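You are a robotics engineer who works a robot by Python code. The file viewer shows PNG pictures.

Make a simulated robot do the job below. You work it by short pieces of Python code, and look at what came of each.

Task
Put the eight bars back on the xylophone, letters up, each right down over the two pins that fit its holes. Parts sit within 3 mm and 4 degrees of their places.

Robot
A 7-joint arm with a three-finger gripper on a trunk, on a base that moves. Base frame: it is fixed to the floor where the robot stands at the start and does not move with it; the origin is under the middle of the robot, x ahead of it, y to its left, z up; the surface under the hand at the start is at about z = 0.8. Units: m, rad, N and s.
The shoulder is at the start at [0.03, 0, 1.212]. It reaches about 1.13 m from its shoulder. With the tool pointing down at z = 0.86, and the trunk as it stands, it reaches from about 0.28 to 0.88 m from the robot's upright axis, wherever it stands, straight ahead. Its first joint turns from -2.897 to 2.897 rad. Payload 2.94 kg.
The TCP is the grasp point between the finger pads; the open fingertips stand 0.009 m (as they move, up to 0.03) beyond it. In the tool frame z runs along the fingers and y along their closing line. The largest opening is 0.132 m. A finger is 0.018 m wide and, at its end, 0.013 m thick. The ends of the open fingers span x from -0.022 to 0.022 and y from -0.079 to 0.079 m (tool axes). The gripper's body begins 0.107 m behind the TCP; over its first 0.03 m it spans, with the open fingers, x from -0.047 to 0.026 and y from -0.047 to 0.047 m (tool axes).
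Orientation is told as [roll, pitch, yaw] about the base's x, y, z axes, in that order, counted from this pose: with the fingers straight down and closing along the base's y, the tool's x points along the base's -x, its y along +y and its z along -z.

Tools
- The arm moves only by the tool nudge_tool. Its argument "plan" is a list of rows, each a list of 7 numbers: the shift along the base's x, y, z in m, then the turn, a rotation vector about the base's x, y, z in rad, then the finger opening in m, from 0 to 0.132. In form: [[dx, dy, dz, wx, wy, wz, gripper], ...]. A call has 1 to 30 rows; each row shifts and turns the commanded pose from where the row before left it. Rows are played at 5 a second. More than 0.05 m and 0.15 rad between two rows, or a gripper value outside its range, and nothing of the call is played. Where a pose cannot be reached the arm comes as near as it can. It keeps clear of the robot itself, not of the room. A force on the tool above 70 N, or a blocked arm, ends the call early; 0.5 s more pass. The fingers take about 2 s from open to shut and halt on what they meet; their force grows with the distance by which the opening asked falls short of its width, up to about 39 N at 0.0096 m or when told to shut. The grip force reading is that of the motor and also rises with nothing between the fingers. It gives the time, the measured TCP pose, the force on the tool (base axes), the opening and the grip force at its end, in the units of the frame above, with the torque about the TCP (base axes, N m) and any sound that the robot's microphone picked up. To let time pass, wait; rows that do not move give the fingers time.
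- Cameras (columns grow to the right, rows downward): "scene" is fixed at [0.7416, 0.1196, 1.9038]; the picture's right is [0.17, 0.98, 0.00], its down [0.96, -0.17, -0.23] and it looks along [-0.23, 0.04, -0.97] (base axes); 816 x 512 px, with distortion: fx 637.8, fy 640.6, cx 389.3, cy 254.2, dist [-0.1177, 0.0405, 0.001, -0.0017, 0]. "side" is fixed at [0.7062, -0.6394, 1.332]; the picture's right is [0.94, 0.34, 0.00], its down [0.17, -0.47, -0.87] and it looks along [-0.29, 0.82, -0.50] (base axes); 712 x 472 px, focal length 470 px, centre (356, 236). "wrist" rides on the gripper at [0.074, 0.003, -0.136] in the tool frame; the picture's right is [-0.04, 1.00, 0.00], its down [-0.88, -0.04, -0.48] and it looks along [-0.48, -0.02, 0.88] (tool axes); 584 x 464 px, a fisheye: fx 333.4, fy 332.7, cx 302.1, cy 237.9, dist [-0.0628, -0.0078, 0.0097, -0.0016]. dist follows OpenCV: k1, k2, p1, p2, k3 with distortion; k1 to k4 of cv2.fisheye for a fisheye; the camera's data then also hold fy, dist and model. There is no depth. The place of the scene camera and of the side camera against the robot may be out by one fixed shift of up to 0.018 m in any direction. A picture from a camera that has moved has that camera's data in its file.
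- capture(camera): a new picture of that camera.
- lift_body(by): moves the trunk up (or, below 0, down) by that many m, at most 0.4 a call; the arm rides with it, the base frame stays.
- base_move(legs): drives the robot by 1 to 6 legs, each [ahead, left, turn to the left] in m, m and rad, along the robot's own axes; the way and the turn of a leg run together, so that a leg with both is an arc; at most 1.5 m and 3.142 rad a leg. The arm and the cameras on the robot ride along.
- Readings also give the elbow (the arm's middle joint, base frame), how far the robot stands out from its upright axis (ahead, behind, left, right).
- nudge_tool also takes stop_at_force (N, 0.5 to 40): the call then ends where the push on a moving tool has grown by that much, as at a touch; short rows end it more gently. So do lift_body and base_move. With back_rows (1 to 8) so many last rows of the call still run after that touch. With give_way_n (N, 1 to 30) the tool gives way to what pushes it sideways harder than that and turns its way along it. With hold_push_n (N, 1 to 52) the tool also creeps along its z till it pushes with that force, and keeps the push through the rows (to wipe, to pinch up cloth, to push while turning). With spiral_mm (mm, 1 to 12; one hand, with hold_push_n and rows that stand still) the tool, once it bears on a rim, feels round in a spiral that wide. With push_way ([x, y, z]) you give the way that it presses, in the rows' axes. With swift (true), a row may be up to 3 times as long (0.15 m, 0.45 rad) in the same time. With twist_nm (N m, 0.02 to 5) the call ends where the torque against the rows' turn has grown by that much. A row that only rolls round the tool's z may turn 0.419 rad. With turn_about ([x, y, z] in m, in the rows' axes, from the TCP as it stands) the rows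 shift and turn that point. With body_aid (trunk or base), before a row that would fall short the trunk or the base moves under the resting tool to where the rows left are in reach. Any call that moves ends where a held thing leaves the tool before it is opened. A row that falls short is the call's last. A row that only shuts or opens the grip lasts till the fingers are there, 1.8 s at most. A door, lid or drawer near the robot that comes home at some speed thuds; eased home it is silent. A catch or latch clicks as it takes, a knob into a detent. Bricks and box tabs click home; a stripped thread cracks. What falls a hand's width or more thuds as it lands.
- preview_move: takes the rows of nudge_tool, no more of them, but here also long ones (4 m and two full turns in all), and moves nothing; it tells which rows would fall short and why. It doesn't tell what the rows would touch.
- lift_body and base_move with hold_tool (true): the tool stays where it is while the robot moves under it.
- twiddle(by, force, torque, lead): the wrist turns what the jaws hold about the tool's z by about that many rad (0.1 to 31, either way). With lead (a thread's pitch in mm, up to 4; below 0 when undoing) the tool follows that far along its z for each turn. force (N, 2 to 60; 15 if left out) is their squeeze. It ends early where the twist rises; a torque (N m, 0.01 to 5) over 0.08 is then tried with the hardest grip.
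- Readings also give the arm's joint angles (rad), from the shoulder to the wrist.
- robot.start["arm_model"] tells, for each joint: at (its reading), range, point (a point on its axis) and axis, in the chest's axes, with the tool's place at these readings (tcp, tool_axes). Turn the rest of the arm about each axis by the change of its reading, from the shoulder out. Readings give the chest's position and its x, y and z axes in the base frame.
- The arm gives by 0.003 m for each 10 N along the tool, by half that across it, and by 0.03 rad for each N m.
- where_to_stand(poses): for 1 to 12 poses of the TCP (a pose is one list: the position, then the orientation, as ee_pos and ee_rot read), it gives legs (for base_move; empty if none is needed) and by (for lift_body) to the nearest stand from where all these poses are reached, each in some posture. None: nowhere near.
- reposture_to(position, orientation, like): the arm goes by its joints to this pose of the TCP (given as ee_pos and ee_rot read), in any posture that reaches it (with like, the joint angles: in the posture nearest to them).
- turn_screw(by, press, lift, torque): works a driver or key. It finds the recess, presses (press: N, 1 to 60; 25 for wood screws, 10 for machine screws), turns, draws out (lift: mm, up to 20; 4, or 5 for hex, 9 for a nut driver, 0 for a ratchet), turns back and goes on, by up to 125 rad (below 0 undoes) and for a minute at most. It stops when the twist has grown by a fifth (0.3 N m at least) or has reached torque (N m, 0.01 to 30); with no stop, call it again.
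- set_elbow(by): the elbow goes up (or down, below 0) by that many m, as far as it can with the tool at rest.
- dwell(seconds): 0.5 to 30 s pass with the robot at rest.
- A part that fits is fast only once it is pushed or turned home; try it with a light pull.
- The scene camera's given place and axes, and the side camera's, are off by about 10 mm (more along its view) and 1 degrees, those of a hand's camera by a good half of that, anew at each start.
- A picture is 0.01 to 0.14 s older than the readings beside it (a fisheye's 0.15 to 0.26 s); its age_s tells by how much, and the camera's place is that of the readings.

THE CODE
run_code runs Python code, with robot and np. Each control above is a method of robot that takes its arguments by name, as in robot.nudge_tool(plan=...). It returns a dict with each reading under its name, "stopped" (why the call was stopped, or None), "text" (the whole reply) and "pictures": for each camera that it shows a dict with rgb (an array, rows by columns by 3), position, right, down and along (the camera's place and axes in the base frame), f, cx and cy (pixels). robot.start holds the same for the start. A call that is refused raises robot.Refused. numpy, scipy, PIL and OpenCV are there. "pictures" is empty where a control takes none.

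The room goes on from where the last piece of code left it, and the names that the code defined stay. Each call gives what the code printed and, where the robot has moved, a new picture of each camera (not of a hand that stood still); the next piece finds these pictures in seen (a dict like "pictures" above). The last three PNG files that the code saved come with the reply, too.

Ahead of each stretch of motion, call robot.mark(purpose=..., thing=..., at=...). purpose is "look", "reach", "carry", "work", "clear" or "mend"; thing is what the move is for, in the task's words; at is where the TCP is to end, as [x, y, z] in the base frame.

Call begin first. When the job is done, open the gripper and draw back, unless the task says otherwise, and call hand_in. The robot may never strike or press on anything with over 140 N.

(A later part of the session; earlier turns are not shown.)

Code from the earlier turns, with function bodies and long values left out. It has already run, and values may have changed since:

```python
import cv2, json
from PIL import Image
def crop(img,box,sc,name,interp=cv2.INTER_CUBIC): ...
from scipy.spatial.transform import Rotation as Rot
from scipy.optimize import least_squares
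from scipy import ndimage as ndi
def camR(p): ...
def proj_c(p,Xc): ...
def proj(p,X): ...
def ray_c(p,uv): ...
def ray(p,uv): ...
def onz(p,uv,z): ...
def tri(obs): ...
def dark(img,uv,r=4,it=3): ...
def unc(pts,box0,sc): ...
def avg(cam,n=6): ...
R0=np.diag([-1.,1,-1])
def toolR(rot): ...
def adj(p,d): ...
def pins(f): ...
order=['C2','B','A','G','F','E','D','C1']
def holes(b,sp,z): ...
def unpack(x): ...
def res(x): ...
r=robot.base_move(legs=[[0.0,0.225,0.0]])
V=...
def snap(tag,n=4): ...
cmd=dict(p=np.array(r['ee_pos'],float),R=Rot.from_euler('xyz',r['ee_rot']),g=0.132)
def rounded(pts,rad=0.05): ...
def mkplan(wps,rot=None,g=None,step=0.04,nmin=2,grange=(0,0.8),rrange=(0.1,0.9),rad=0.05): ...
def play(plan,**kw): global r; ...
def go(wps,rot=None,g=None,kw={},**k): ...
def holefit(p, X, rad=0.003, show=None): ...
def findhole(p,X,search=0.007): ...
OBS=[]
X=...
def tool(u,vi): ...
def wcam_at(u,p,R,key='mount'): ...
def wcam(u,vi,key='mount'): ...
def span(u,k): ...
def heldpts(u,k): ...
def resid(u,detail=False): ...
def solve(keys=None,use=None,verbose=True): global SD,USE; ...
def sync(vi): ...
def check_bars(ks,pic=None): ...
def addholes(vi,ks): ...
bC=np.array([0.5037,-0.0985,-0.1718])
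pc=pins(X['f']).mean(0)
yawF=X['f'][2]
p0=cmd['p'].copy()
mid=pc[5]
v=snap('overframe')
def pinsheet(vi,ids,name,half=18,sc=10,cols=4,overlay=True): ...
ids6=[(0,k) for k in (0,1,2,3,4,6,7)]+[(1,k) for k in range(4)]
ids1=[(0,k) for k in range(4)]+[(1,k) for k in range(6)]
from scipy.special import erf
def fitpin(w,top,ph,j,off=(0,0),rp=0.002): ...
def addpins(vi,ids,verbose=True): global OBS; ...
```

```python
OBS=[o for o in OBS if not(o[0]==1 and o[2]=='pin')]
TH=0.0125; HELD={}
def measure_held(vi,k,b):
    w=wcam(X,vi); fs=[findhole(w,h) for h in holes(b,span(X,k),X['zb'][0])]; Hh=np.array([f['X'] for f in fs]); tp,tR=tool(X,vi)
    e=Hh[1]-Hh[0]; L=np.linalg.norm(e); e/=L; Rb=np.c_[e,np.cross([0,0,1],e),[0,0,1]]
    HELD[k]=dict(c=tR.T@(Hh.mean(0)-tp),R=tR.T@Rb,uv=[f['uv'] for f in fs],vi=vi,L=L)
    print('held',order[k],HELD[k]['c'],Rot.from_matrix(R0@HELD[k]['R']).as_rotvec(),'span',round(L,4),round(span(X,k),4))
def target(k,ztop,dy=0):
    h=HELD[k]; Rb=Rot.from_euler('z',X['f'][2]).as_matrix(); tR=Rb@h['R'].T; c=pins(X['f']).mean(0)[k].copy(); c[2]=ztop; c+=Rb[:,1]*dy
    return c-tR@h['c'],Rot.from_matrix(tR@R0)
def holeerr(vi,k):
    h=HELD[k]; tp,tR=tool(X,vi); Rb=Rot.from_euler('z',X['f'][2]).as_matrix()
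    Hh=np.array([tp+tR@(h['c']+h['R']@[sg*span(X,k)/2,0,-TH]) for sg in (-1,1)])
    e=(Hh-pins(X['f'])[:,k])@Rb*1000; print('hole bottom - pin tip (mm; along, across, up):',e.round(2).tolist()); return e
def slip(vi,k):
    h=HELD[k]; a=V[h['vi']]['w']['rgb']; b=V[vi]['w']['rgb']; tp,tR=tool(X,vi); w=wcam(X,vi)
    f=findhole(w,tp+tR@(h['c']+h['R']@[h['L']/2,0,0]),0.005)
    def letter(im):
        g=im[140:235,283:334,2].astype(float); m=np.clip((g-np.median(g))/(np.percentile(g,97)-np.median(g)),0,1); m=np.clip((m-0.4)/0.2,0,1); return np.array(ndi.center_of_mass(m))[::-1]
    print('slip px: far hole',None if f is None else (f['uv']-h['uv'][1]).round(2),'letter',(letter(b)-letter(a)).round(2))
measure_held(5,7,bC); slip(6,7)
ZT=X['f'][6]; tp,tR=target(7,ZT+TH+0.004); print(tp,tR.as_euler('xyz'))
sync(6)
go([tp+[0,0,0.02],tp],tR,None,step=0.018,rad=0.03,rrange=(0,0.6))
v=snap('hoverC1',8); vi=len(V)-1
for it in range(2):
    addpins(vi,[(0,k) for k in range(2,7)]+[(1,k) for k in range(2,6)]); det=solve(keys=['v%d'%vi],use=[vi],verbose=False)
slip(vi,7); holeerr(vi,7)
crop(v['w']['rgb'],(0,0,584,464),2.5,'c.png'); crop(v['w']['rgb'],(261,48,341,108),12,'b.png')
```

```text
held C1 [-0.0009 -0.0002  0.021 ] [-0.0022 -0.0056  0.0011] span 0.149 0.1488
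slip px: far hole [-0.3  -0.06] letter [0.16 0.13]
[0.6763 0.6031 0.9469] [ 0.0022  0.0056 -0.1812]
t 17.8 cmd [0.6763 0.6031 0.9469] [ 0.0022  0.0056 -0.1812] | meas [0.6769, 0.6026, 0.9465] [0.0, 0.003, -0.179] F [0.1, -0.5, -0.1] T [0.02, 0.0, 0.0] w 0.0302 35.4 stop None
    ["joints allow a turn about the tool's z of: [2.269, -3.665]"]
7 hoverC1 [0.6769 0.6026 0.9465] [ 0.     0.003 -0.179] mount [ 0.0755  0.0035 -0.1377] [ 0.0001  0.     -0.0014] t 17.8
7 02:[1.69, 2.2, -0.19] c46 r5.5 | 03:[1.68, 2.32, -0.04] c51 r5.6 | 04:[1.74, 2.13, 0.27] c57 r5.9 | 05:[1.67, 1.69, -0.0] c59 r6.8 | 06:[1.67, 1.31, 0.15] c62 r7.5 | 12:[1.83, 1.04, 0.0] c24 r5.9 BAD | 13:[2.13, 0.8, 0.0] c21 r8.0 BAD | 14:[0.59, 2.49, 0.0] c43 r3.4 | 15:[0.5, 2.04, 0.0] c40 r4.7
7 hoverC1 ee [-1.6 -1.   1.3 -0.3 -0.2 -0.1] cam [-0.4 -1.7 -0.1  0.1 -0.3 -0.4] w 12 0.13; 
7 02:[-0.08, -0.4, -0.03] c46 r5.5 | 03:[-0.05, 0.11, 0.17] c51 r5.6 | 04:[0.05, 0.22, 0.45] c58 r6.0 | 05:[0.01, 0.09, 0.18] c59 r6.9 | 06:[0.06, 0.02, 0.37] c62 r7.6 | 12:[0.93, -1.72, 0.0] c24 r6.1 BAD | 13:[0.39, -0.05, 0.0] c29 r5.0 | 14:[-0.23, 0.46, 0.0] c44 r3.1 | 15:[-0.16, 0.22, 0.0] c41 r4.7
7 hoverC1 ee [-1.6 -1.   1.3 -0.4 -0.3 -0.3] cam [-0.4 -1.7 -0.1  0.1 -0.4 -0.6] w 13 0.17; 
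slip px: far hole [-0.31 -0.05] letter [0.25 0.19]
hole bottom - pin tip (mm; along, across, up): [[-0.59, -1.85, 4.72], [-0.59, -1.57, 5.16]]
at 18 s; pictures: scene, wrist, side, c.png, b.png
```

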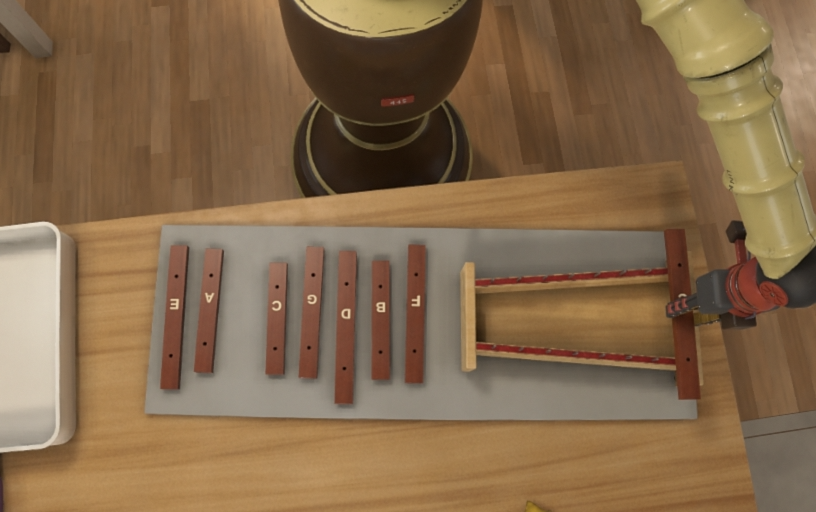

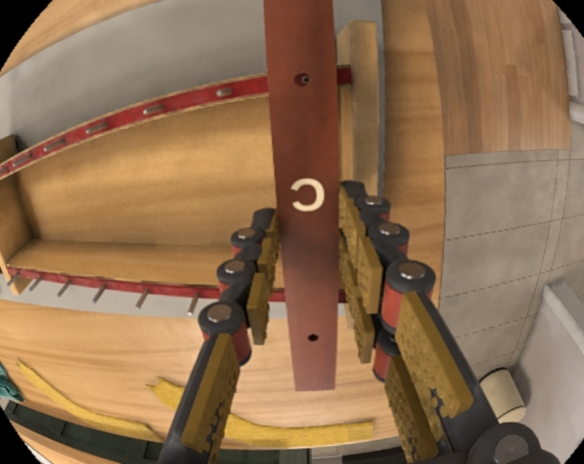

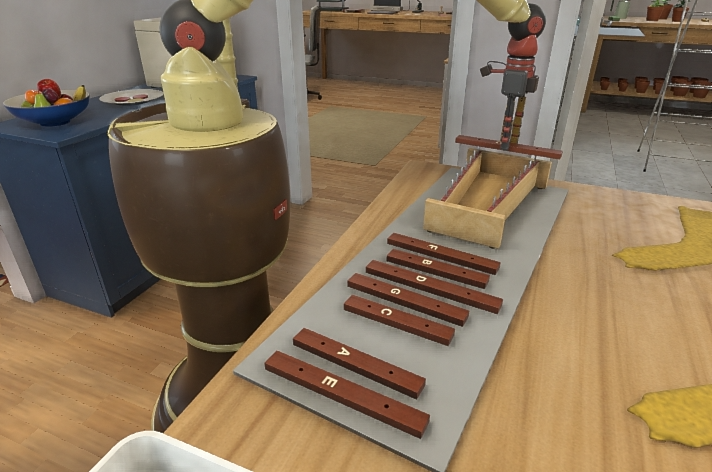

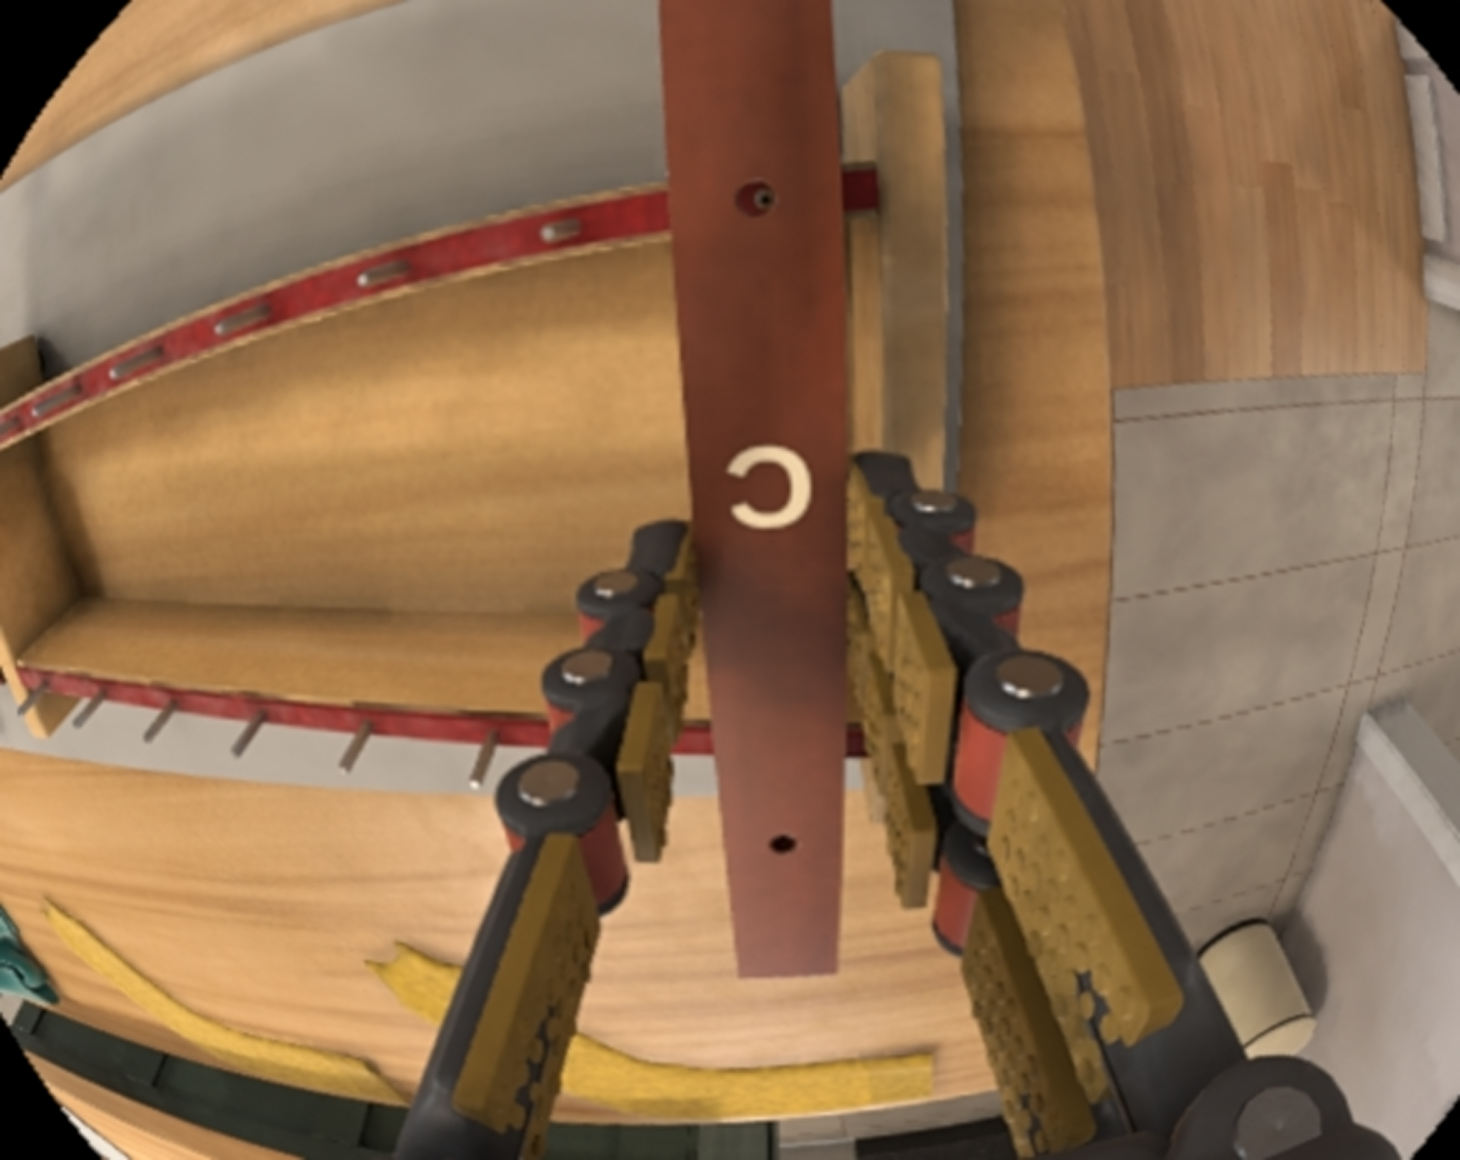

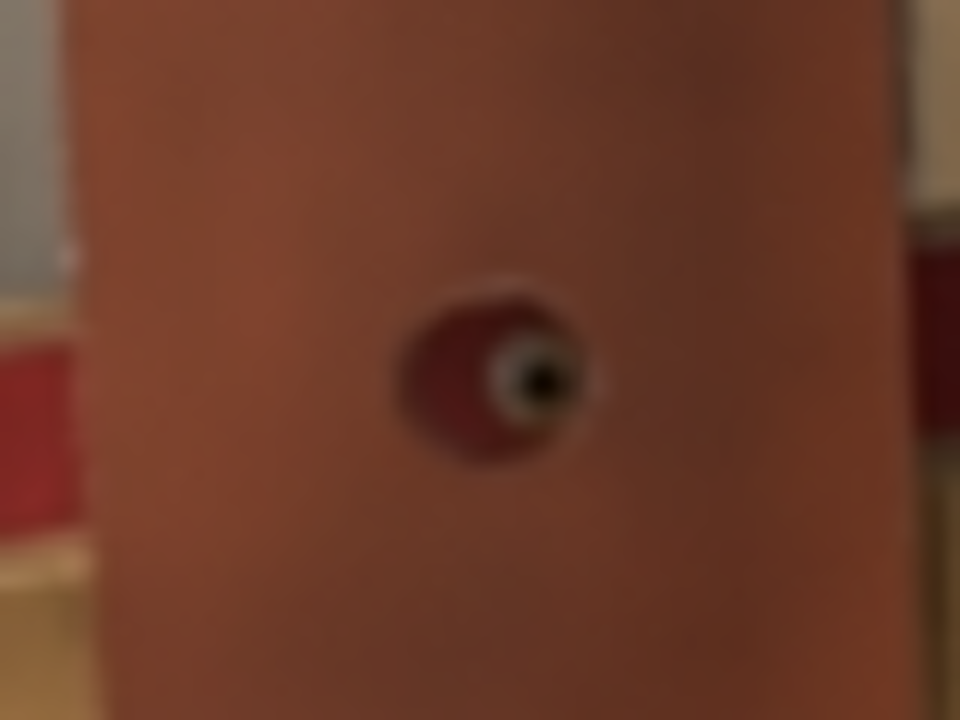

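```python
def locate(vi,k,ids=None,verbose=True):
    if ids is None: ids=[(0,i) for i in range(max(0,k-5),k)]+[(1,i) for i in range(max(0,k-4),k-1)]
    for it in range(2):
        addpins(vi,ids,verbose=verbose and it==1); det=solve(keys=['v%d'%vi],use=[vi],verbose=False)
sync(vi); tp,tR=target(7,ZT+TH+0.0003)
go([tp],tR,None,step=0.003,rrange=(0,0.6))
v=snap('tipC1',6); vi=len(V)-1; locate(vi,7); slip(vi,7); e=holeerr(vi,7)
crop(v['w']['rgb'],(261,48,341,108),8,'b.png')
```

```text
t 18.7 cmd [0.6763 0.6031 0.9432] [ 0.0022  0.0056 -0.1812] | meas [0.6785, 0.6036, 0.9435] [0.008, 0.003, -0.193] F [0.1, -1.1, -0.9] T [-0.02, 0.01, 0.0] w 0.0302 35.3 stop None
    ["joints allow a turn about the tool's z of: [2.269, -3.665]"]
8 tipC1 [0.6785 0.6036 0.9435] [ 0.008  0.003 -0.193] mount [ 0.0755  0.0027 -0.1359] [ 0.0017  0.0013 -0.0049] t 18.7
8 tipC1 ee [-1.8 -0.1 -0.4 -0.3  0.5  2.8] cam [-0.5 -0.3  0.   0.3 -1.3 -1.2] w 11 0.17; 
8 03:[-0.22, -0.2, -0.07] c49 r5.9 | 04:[-0.06, 0.01, 0.42] c59 r7.5 | 05:[0.1, 0.04, 0.12] c61 r7.5 | 06:[0.14, 0.12, 0.41] c61 r7.7 | 13:[0.01, -0.05, 0.0] c37 r4.1 | 14:[-0.15, 0.15, 0.0] c42 r3.9 | 15:[-0.13, 0.14, 0.0] c46 r3.7
8 tipC1 ee [-1.8 -0.1 -0.4 -0.3  0.5  2.8] cam [-0.5 -0.4  0.   0.3 -1.2 -1.1] w 11 0.17; 
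slip px: far hole [-0.26 -0.05] letter [0.24 0.17]
hole bottom - pin tip (mm; along, across, up): [[0.41, 1.31, 0.04], [0.4, -0.04, 0.37]]
at 19 s; pictures: scene, wrist, side, b.png
```

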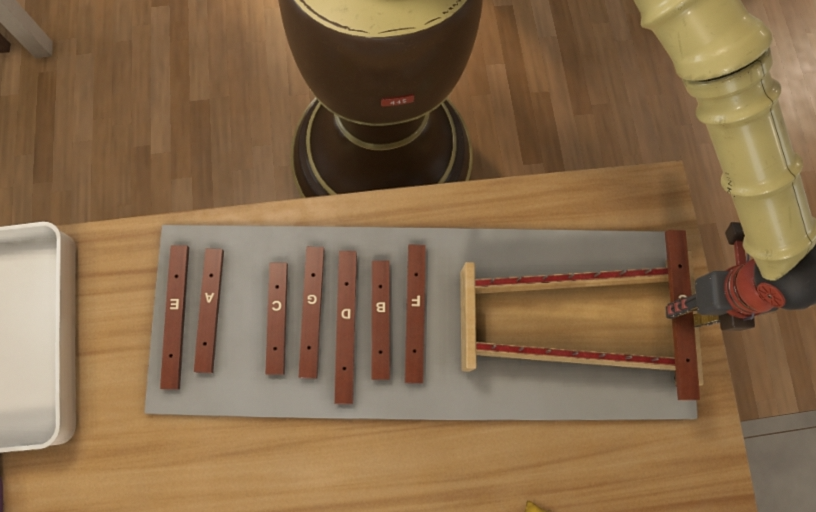

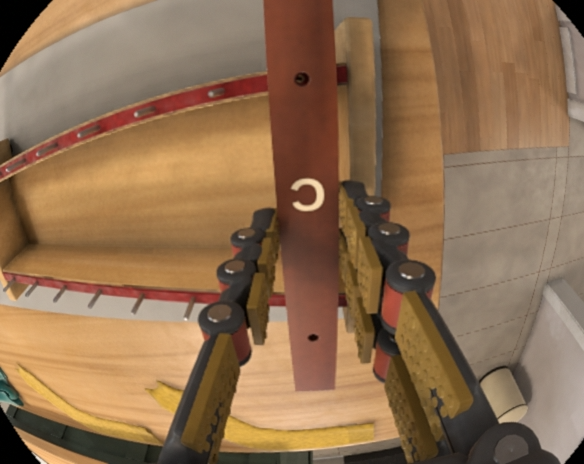

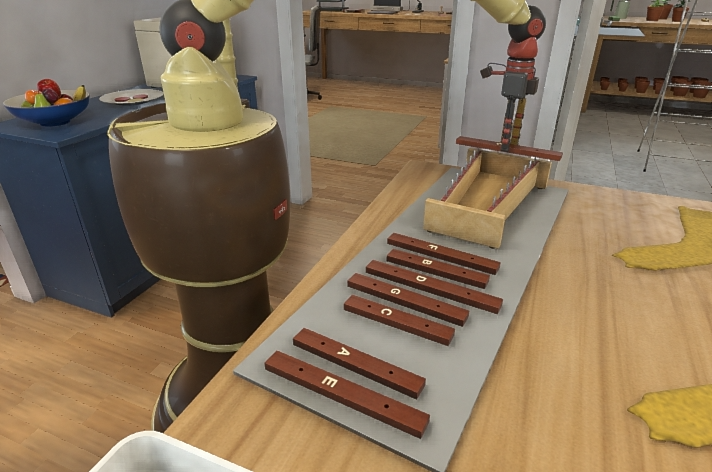

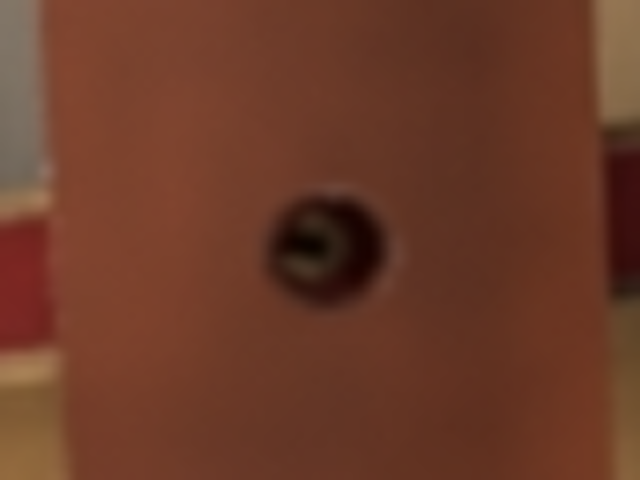

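```python
print(r['joint angles'])
ZF=ZT-X['ph'][0]
sync(vi); tp,tR=target(7,ZF+TH-0.0005); Rn=Rot.from_rotvec([0,0,0.004])*cmd['R']
p1=np.r_[tp[:2],cmd['p'][2]-0.002]
plan=[[*map(float,p1-cmd['p']),0,0,0.004,cmd['g']]]+[[0,0,float(tp[2]-p1[2])/5,0,0,0,cmd['g']]]*5
play(plan,stop_at_force=6); print(r['joint angles'])
v=snap('downC1',6); vi=len(V)-1; locate(vi,7); slip(vi,7); e=holeerr(vi,7)
crop(v['w']['rgb'],(0,0,584,464),2.5,'c.png'); crop(v['side']['rgb'],(440,120,580,220),8,'b.png')
```

```text
[-0.525, 0.785, 0.372, 1.031, 0.01, 0.944, 0.709]
t 20.2 cmd [0.6763 0.6031 0.9206] [ 0.0076  0.0035 -0.1862] | meas [0.6771, 0.6043, 0.9207] [0.006, 0.004, -0.179] F [-0.5, -0.7, -0.1] T [-0.04, -0.08, 0.01] w 0.0302 35.0 stop None
    ["joints allow a turn about the tool's z of: [2.269, -3.665]"]
[-0.527, 0.813, 0.38, 1.021, 0.01, 0.922, 0.7]
9 downC1 [0.6771 0.6043 0.9207] [ 0.006  0.004 -0.179] mount [ 0.0755  0.0026 -0.1365] [ 0.0028 -0.0021 -0.0007] t 20.2
9 downC1 ee [-1.3 -1.6  2.  -1.   0.9 -0.7] cam [ 0.1 -1.3  1.9  0.4 -2.2  0.7] w 10 0.19; 
9 03:[-0.12, -0.15, 0.16] c50 r6.4 | 04:[-0.03, 0.19, 0.25] c62 r7.8 | 05:[0.02, 0.05, 0.14] c62 r8.9 | 06:[0.1, 0.06, 0.02] c64 r8.2 | 13:[-0.07, 0.31, 0.0] c30 r4.7 | 14:[-0.42, 0.68, 0.0] c40 r4.2 | 15:[-0.89, 0.85, 0.0] c36 r4.1
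9 downC1 ee [-1.3 -1.6  2.2 -1.   0.1 -0.9] cam [ 0.  -1.3  2.   0.3 -2.9  0.4] w 11 0.26; 
slip px: far hole None letter [0.24 0.19]
hole bottom - pin tip (mm; along, across, up): [[-0.35, -0.43, -20.08], [-0.35, -0.25, -19.82]]
at 20 s; pictures: scene, wrist, side, c.png, b.png
```

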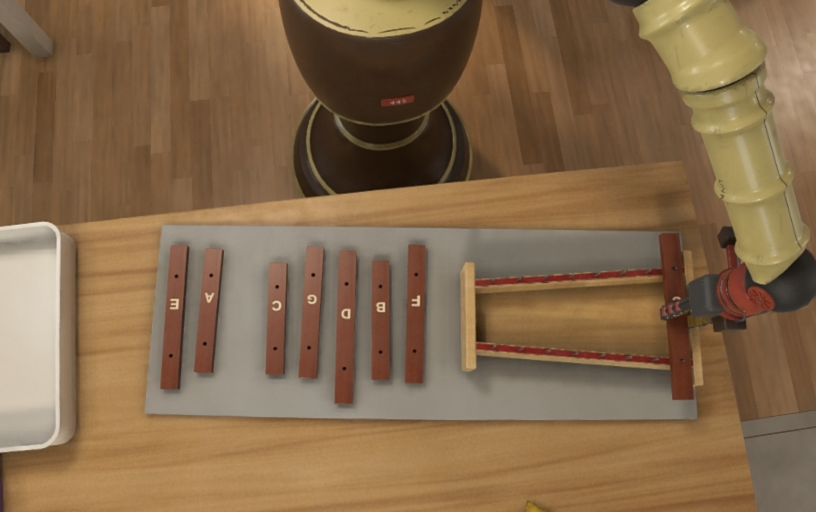

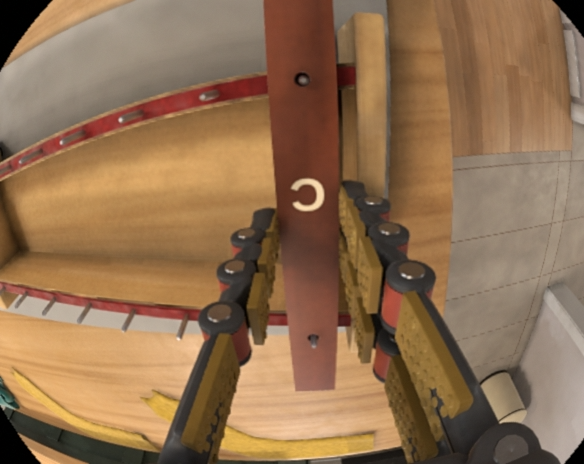

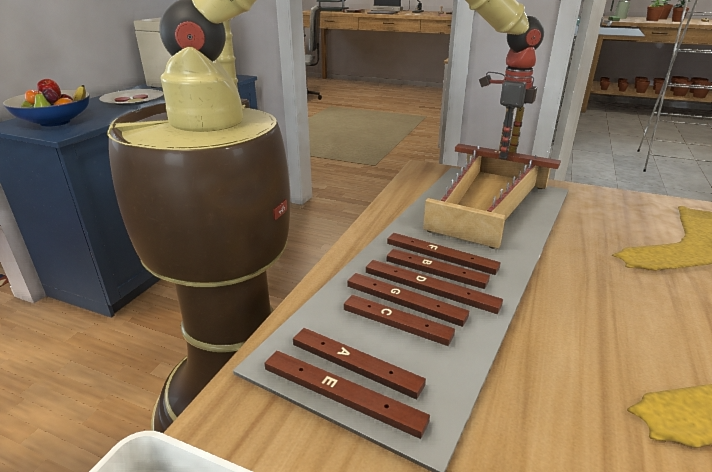

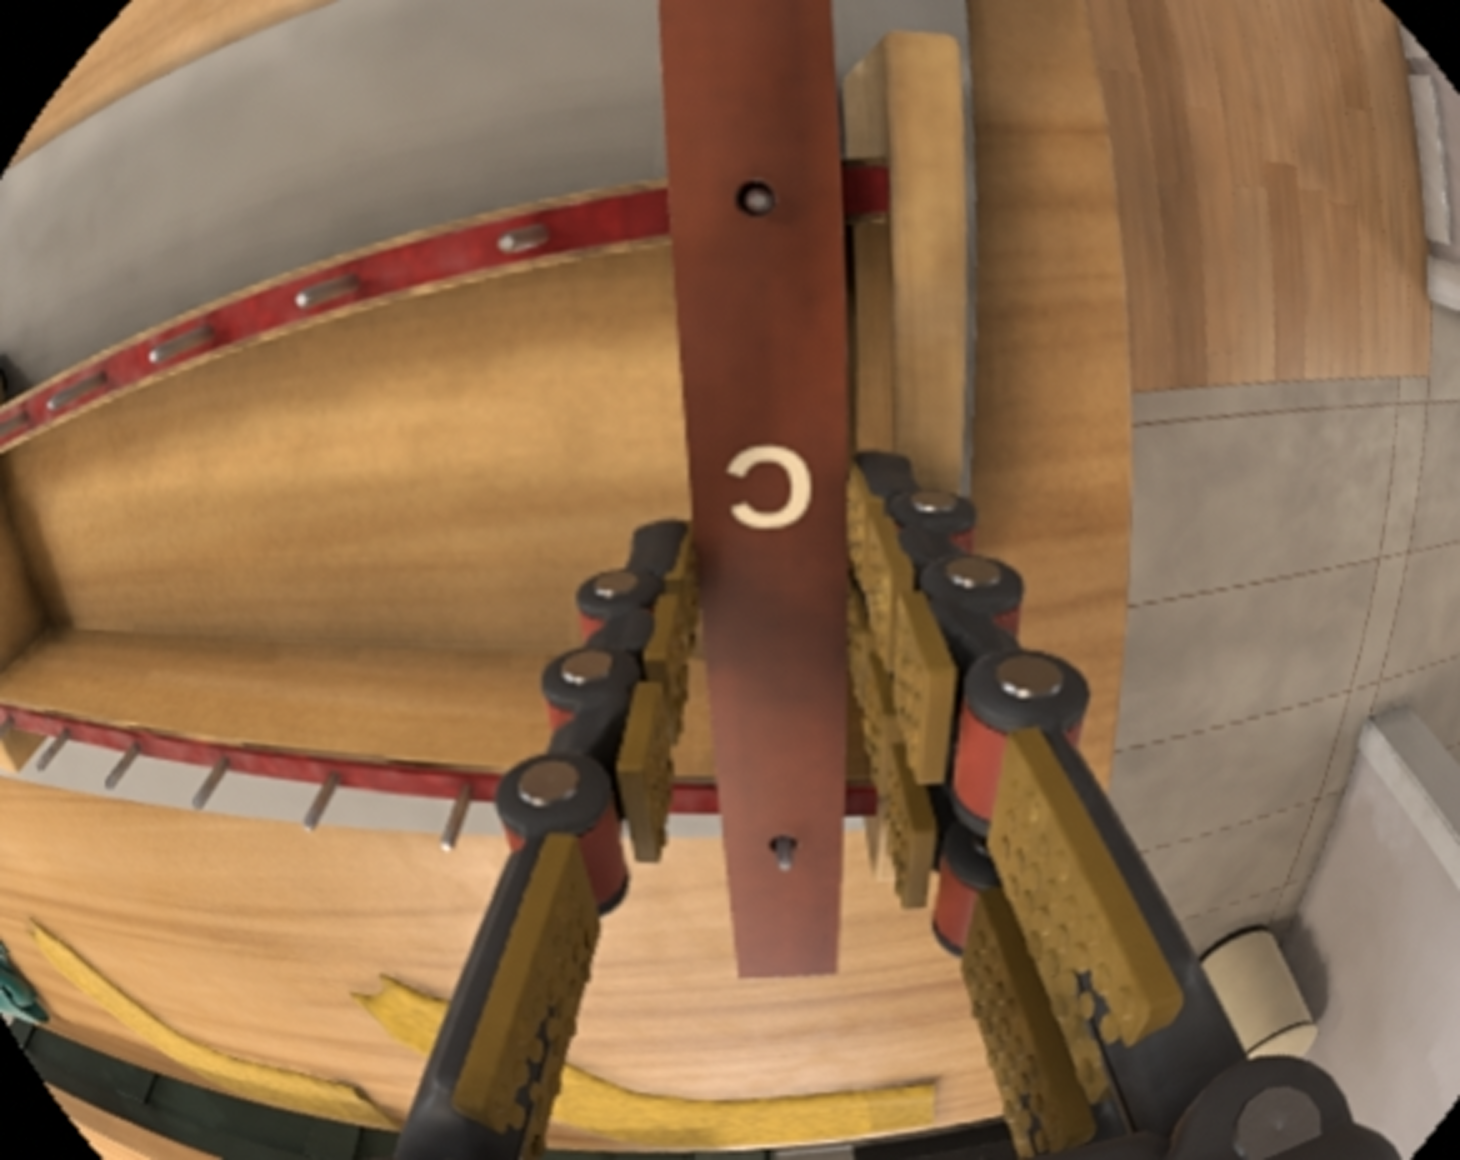

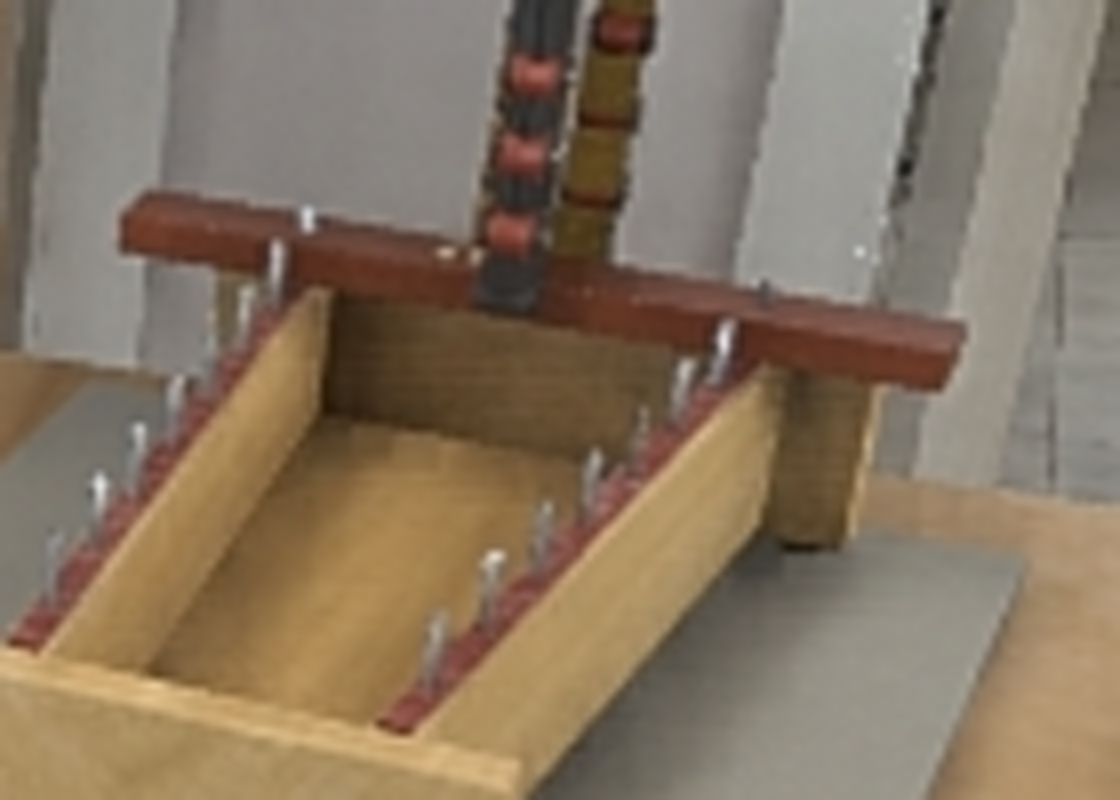

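```python
E2=np.array([-np.sin(X['f'][2]),np.cos(X['f'][2]),0]); E1=np.array([np.cos(X['f'][2]),np.sin(X['f'][2]),0])
sync(vi)
play([[*map(float,(E1+E2)*0.00015+[0,0,-0.0014]),0,0,0,cmd['g']]]*2,stop_at_force=4)
v=snap('seatC1',4); vi=len(V)-1; locate(vi,7,verbose=False); e=holeerr(vi,7); sync(vi)
robot.mark(purpose='clear',thing='long C bar',at=[float(cmd['p'][0]),float(cmd['p'][1]),0.97])
play([[0,0,0,0,0,0,0.038]])
v=snap('relC1',4); vi=len(V)-1; locate(vi,7,verbose=False); slip(vi,7); sync(vi)
crop(v['w']['rgb'],(0,0,584,464),2,'c.png')
check_bars(range(7))
```

```text
t 21.2 cmd [0.6761 0.6029 0.9201] [ 0.005   0.0039 -0.1799] | meas [0.6772, 0.6046, 0.9207] [0.006, 0.004, -0.181] F [1.2, -0.1, 0.5] T [-0.01, 0.01, 0.01] w 0.0302 35.8 stop stopped in row 2: the force on the tool changed by as much as was asked; the commanded pose now lies on the row's line, as far along as the tool got
    ["joints allow a turn about the tool's z of: [2.269, -3.665]", "stopped in row 2: the force on the tool changed by as much as was asked; the commanded pose now lies on the row's line, as far along as the tool got"]
10 seatC1 [0.6772 0.6046 0.9207] [ 0.006  0.004 -0.181] mount [ 0.0755  0.0025 -0.1364] [ 0.0027 -0.0013 -0.0023] t 21.2
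10 seatC1 ee [-1.  -1.3  0.9 -0.7  0.2  0.2] cam [ 0.3 -1.   0.8  0.7 -2.7 -0.2] w 10 0.22; 
10 seatC1 ee [-1.  -1.4  0.9 -0.7  0.1  0.2] cam [ 0.3 -1.1  0.8  0.7 -2.8 -0.2] w 11 0.26; 
hole bottom - pin tip (mm; along, across, up): [[-0.08, 0.2, -21.43], [-0.08, 0.25, -21.18]]
t 21.9 cmd [0.6762 0.6032 0.9216] [ 0.0053  0.004  -0.1808] | meas [0.6772, 0.6048, 0.9198] [0.004, 0.004, -0.181] F [-0.3, 0.4, -0.7] T [0.0, 0.0, 0.03] w 0.038 0.0 stop None
    ['mean force: [0.31, -0.41, 0.32]', "joints allow a turn about the tool's z of: [2.269, -3.665]"]
11 relC1 [0.6772 0.6048 0.9198] [ 0.004  0.004 -0.181] mount [ 0.0745  0.0042 -0.1375] [ 0.0034  0.0007 -0.0026] t 21.9
11 relC1 ee [-1.3 -1.3  1.2 -0.1  1.4  1. ] cam [-1.1 -2.7  0.1 -0.5 -1.9 -0.7] w 10 0.17; 
11 relC1 ee [-1.3 -1.3  1.2 -0.1  1.2  1. ] cam [-1.1 -2.7  0.1 -0.5 -2.1 -0.7] w 10 0.21; 
slip px: far hole None letter [0.15 0.26]
C2 [[-0.0, -0.2], [0.1, 0.0]]
B [[0.1, -0.1], [-0.1, -0.1]]
A [[-0.0, -0.1], [0.1, 0.2]]
G [[-0.1, 0.0], [0.1, -0.1]]
F [[-0.1, -0.0], [0.1, -0.1]]
E [[-0.0, 0.0], [-0.1, 0.0]]
D [[0.1, -0.0], [0.2, 0.1]]
at 22 s; pictures: scene, wrist, side, c.png
```

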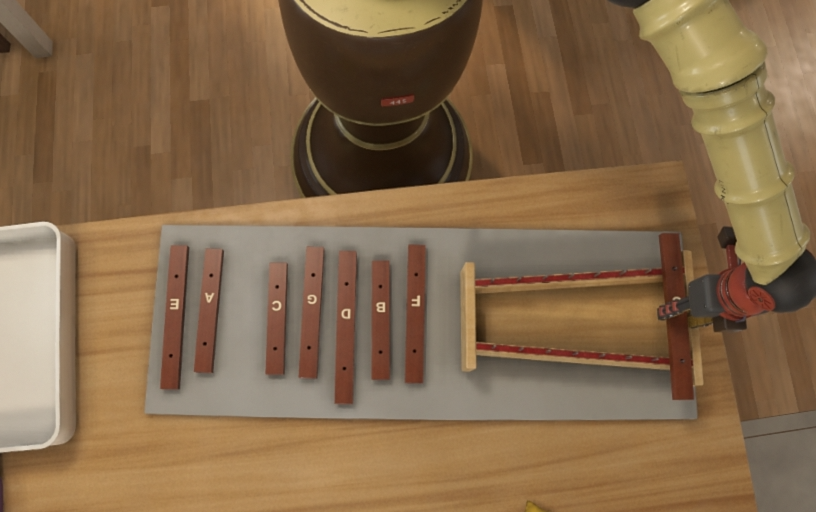

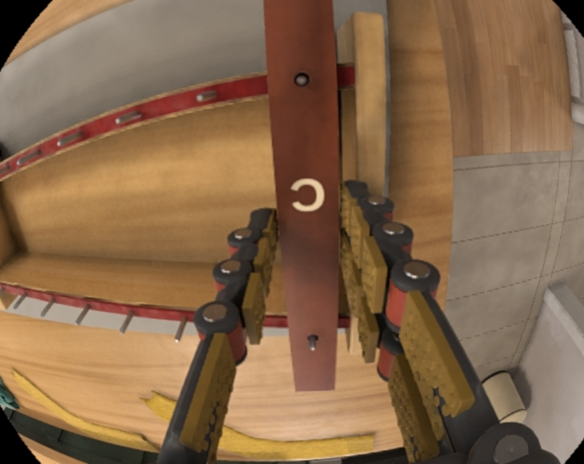

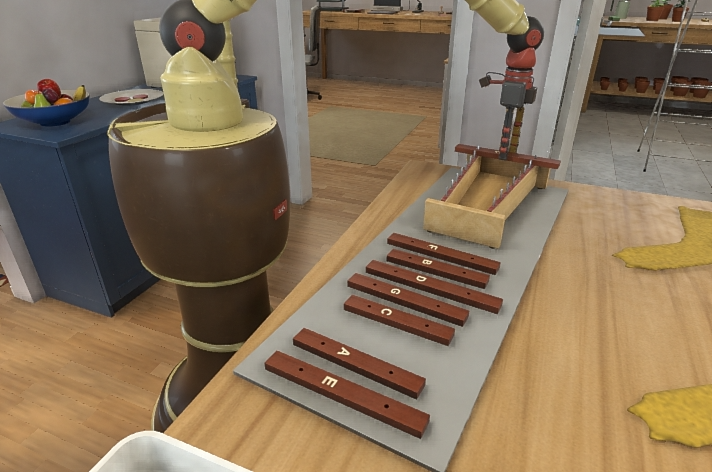

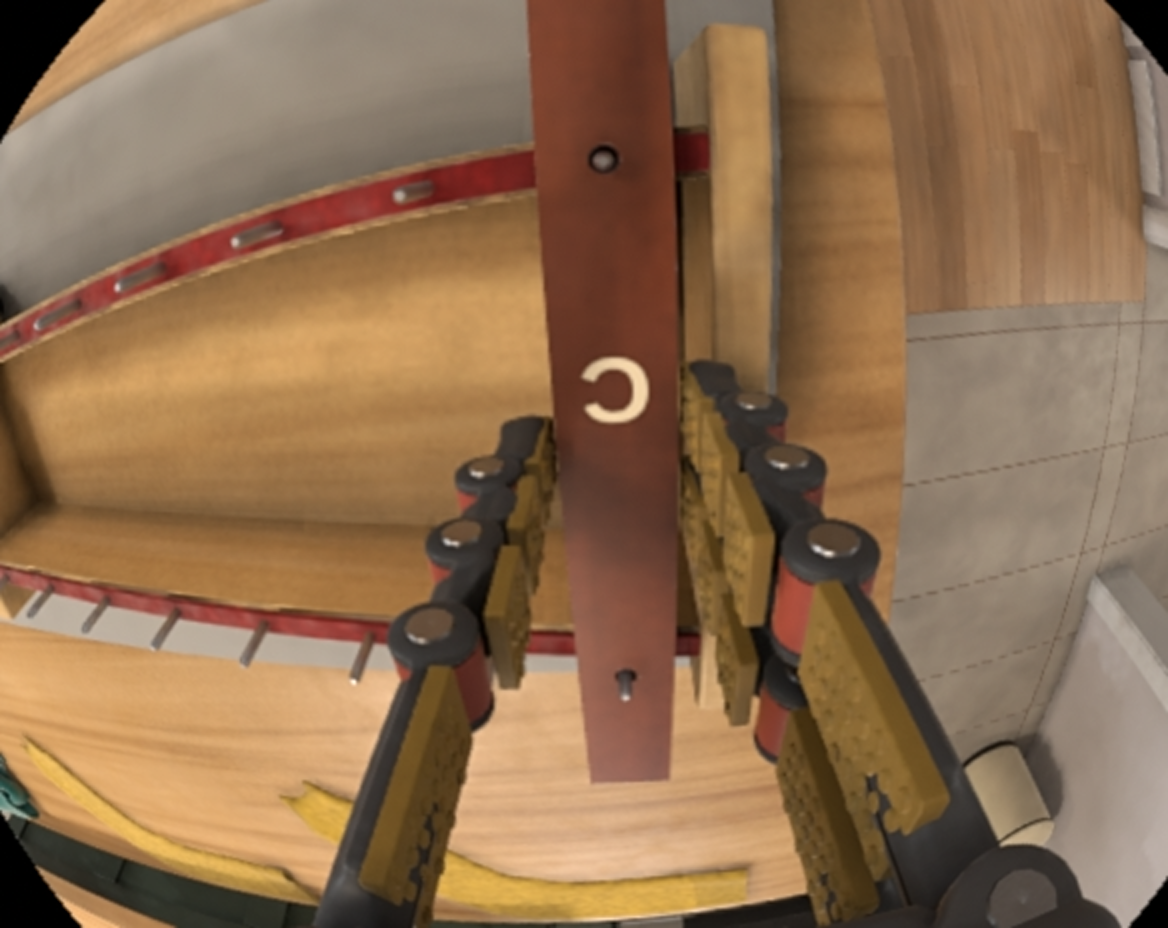

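```python
ZSEAT=0.9005; ZG=0.8457; left=list(range(7)); BAR={}
def approach(k):
    b=X['bars'].reshape(8,3)[k]; p0=cmd['p'].copy(); pc=pins(X['f']).mean(0)
    robot.mark(purpose='reach',thing=NAME[k],at=[float(b[0]),float(b[1]),ZG])
    end=np.array([b[0],b[1],0.866]); L=np.linalg.norm((end-p0)[:2]); d=(end-p0)*[1,1,0]/L
    lf=((p0-pc[0])@E2+0.075)/(-d@E2)   # way till the fingers are past the end board
    wps=[[p0[0],p0[1],0.972]]
    if L-lf>0.12: wps+=[[*(p0+d*lf)[:2],0.968],[b[0],b[1],0.92]]
    else: wps+=[[b[0],b[1],0.962]]
    go(wps+[end],[0,0,b[2]],0.046,step=0.045,rad=0.03,grange=(0.12,0.6),rrange=(0.15,0.8))
    assert r['stopped'] is None
def seebar(k,tag):
    v=snap(tag+order[k]); vi=len(V)-1; addholes(vi,left); solve(keys=['v%d'%vi],use=[vi],verbose=False); return vi
def grip(k):
    vi=seebar(k,'above'); b=X['bars'].reshape(8,3)[k]; w=wcam(X,vi)
    Hh=np.array([findhole(w,h)['X'] for h in holes(b,span(X,k),X['zb'][0])]); d=Hh[1]-Hh[0]; b=np.r_[Hh.mean(0)[:2],np.arctan2(d[1],d[0])]
    print('bar',b,b-X['bars'].reshape(8,3)[k]); sync(vi)
    go([[b[0],b[1],0.857],[b[0],b[1],ZG]],[0,0,b[2]],None,step=0.006,rrange=(0,0.5),rad=0.005,kw=dict(stop_at_force=6))
    assert r['stopped'] is None
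    v=dict(w=avg('wrist',2)); w=wcam_at(X,cmd['p'],cmd['R'].as_matrix()@R0); w['rgb']=v['w']['rgb']
    assert all(findhole(w,h) is not None for h in holes(b,span(X,k),X['zb'][0])),'bar moved'
    play([[0,0,0,0,0,0,0.020]])
    assert 0.027<r['gripper_width']<0.032
    after_grip(k,b)
def after_grip(k,b):
    left.remove(k); vi=seebar(k,'grip'); measure_held(vi,k,b); BAR[k]=b; sync(vi)
NAME=['short C bar','B bar','A bar','G bar','F bar','E bar','D bar','long C bar']
approach(6); grip(6)
crop(V[-1]['side']['rgb'],(370,230,490,330),8,'b.png')
```

```text
t 26.3 cmd [0.5917 0.0713 0.866 ] [ 0.      0.     -0.1818] | meas [0.5933, 0.0709, 0.8658] [0.003, 0.001, -0.18] F [0.2, -1.3, -0.4] T [-0.04, 0.0, -0.01] w 0.0461 0.1 stop None
    ["joints allow a turn about the tool's z of: [2.967, -2.793]"]
12 aboveD [0.5933 0.0709 0.8658] [ 0.003  0.001 -0.18 ] mount [ 0.0751  0.0035 -0.136 ] [ 0.0009 -0.0011 -0.0028] t 26.3
12 [('C2', 0, 3.01, [0.6, 1.3]), ('C2', 1, 2.94, [0.3, 1.3]), ('B', 0, 3.11, [0.5, 0.8]), ('A', 1, 2.78, [0.4, 1.4]), ('G', 0, 3.17, [0.7, 1.1]), ('F', 0, 3.0, [0.6, 0.4]), ('F', 1, 3.0, [0.2, 0.6]), ('E', 1, 2.89, [0.4, 1.1]), ('D', 0, 2.98, [0.6, 0.9]), ('D', 1, 3.13, [0.2, 1.0])]
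12 aboveD ee [-0.5 -0.9  0.5  0.5  0.7  0.2] cam [ 0.3 -1.8  0.8  2.3 -0.6 -0.7] w 10 0.05; 
bar [ 0.5917  0.0714 -0.1817] [0.     0.     0.0001]
t 27.8 cmd [0.5917 0.0714 0.8457] [ 0.      0.     -0.1817] | meas [0.5913, 0.0726, 0.8455] [-0.005, 0.003, -0.188] F [-0.6, -1.3, 0.3] T [-0.02, 0.0, -0.02] w 0.0461 0.0 stop None
    ["joints allow a turn about the tool's z of: [2.967, -2.793]"]
t 28.9 cmd [0.5917 0.0714 0.8457] [ 0.      0.     -0.1817] | meas [0.5911, 0.0725, 0.8458] [-0.007, -0.005, -0.189] F [-0.1, 0.5, 0.5] T [-0.03, -0.01, 0.02] w 0.0298 34.9 stop None
    ['mean force: [-0.09, -0.07, -0.08]', "joints allow a turn about the tool's z of: [2.967, -2.793]"]
13 gripD [0.5911 0.0725 0.8458] [-0.007 -0.005 -0.189] mount [ 0.0737  0.0032 -0.1363] [ 0.0009  0.002  -0.0024] t 28.9
13 [('C2', 0, 3.05, [-0.1, 0.0]), ('C2', 1, 3.0, [0.2, -0.3]), ('B', 0, 3.13, [-0.0, 0.1]), ('A', 1, 2.87, [0.1, -1.0]), ('G', 0, 3.2, [-0.0, 0.1]), ('G', 1, 3.13, [0.1, -0.1]), ('F', 0, 3.06, [0.0, -0.1]), ('F', 1, 2.96, [-0.1, -0.1])]
13 gripD ee [ 0.  -0.1 -0.1  1.8  0.6  0.6] cam [-0.4 -0.6 -0.   0.8  0.  -1.5] w 8 0.06; 
held D [-0.0007 -0.0002  0.0238] [0.0054 0.0041 0.0014] span 0.1427 0.1425
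at 29 s; pictures: scene, wrist, side, b.png
```

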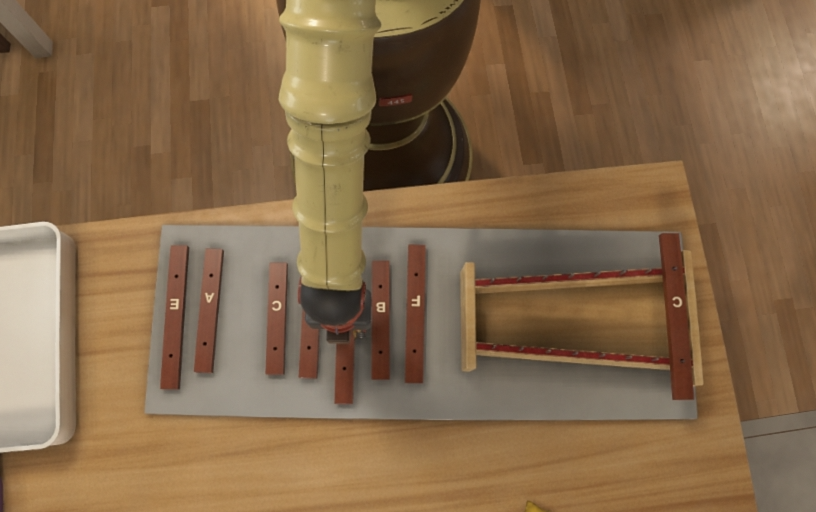

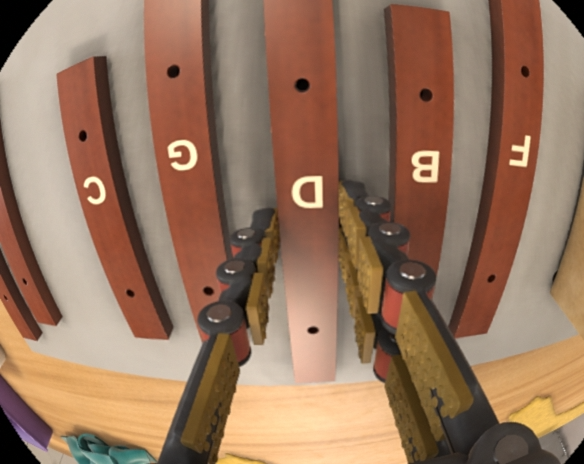

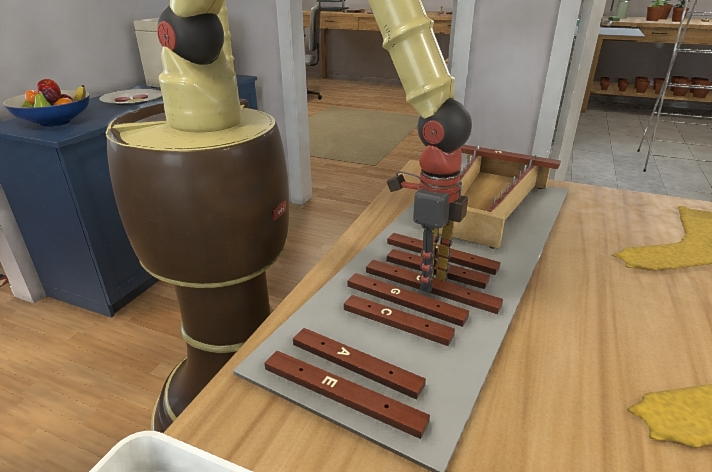

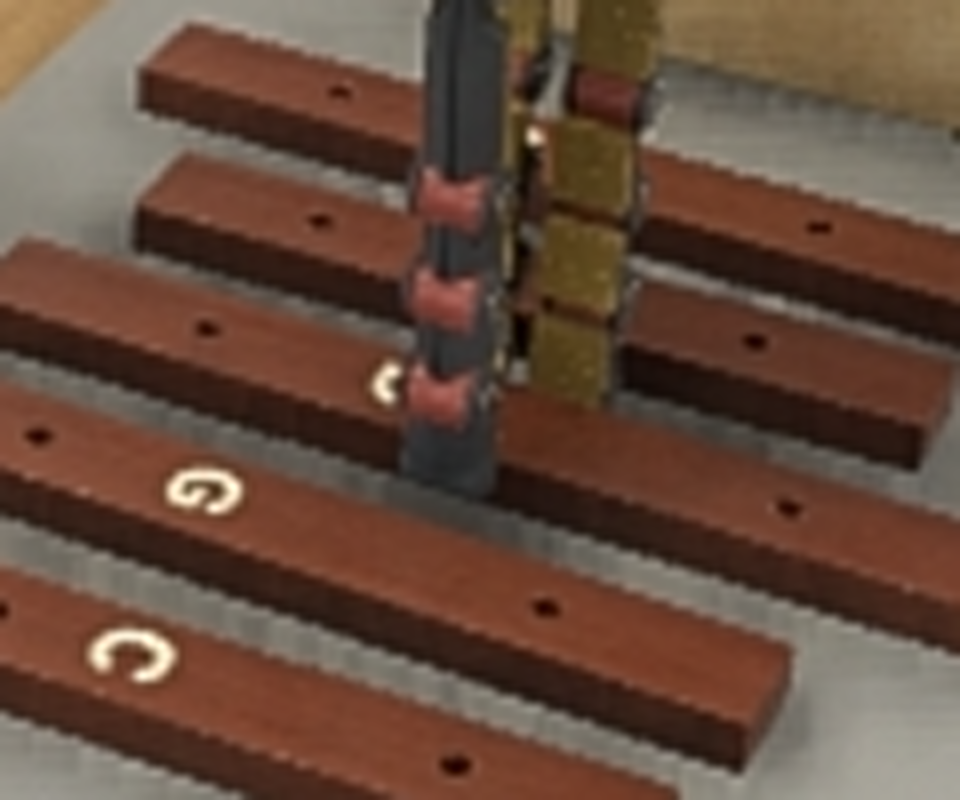

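```python
cmd['R']=Rot.from_euler('xyz',[-0.002,-0.0013,-0.1838])
def sync(vi,gain=1.0):
    p,R=tool(X,vi); cmd['p']=cmd['p']+gain*(p-cmd['p'])
def carry(k):
    pc=pins(X['f']).mean(0); tp,tR=target(k,ZT+TH+0.004); p0=cmd['p'].copy()
    robot.mark(purpose='carry',thing=NAME[k],at=[float(tp[0]),float(tp[1]),0.931])
    L=np.linalg.norm((tp-p0)[:2]); d=(tp-p0)*[1,1,0]/L; lf=((pc[0]-p0)@E2-0.085)/(d@E2)
    if lf>0.12: wps=[[p0[0],p0[1],0.915],[*(p0+d*lf)[:2],0.975]]
    else: wps=[[p0[0],p0[1],0.972]]
    go(wps+[[tp[0],tp[1],0.975],tp],tR,None,step=0.045,rad=0.03,rrange=(0.15,0.8))
    assert r['stopped'] is None
    return look(k,'hover')
def look(k,tag,ids=None):
    v=snap(tag+order[k],6); vi=len(V)-1; locate(vi,k,ids); slip(vi,k); e=holeerr(vi,k); return vi,e
vi,e=carry(6)
crop(V[vi]['w']['rgb'],(201,40,401,140),6,'b.png')
```

```text
t 33.2 cmd [0.6686 0.561  0.9496] [-0.0054 -0.0041 -0.1815] | meas [0.6688, 0.5608, 0.9492] [-0.008, -0.004, -0.181] F [-0.1, 0.0, -1.3] T [-0.01, -0.01, -0.04] w 0.0298 35.0 stop None
    ["joints allow a turn about the tool's z of: [2.269, -3.665]"]
14 hoverD [0.6688 0.5608 0.9492] [-0.008 -0.004 -0.181] mount [ 0.0741  0.0037 -0.1361] [ 0.002  -0.0003 -0.002 ] t 33.2
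14 hoverD ee [ 0.1  1.1  0.5 -0.1  0.4  0.9] cam [-0.   0.2  0.7  0.5 -1.7  0.3] w 12 0.19; 
14 01:[-0.21, -0.5, -0.41] c47 r6.1 | 02:[-0.06, 0.08, 0.25] c50 r5.6 | 03:[-0.07, -0.18, -0.06] c56 r6.0 | 04:[0.05, 0.05, -0.0] c63 r6.9 | 05:[0.18, -0.07, -0.31] c61 r8.0 | 12:[0.58, -1.39, 0.0] c28 r6.7 BAD | 13:[-0.16, 0.2, 0.0] c39 r5.3 | 14:[-0.49, 0.39, 0.0] c41 r3.7
14 hoverD ee [ 0.1  1.1  0.5 -0.1  0.3  0.9] cam [-0.   0.2  0.7  0.5 -1.8  0.3] w 12 0.2; 
slip px: far hole [-0.51  0.07] letter [0.23 0.1 ]
hole bottom - pin tip (mm; along, across, up): [[0.15, 0.78, 4.13], [0.15, 0.97, 4.08]]
at 33 s; pictures: scene, wrist, side, b.png
```

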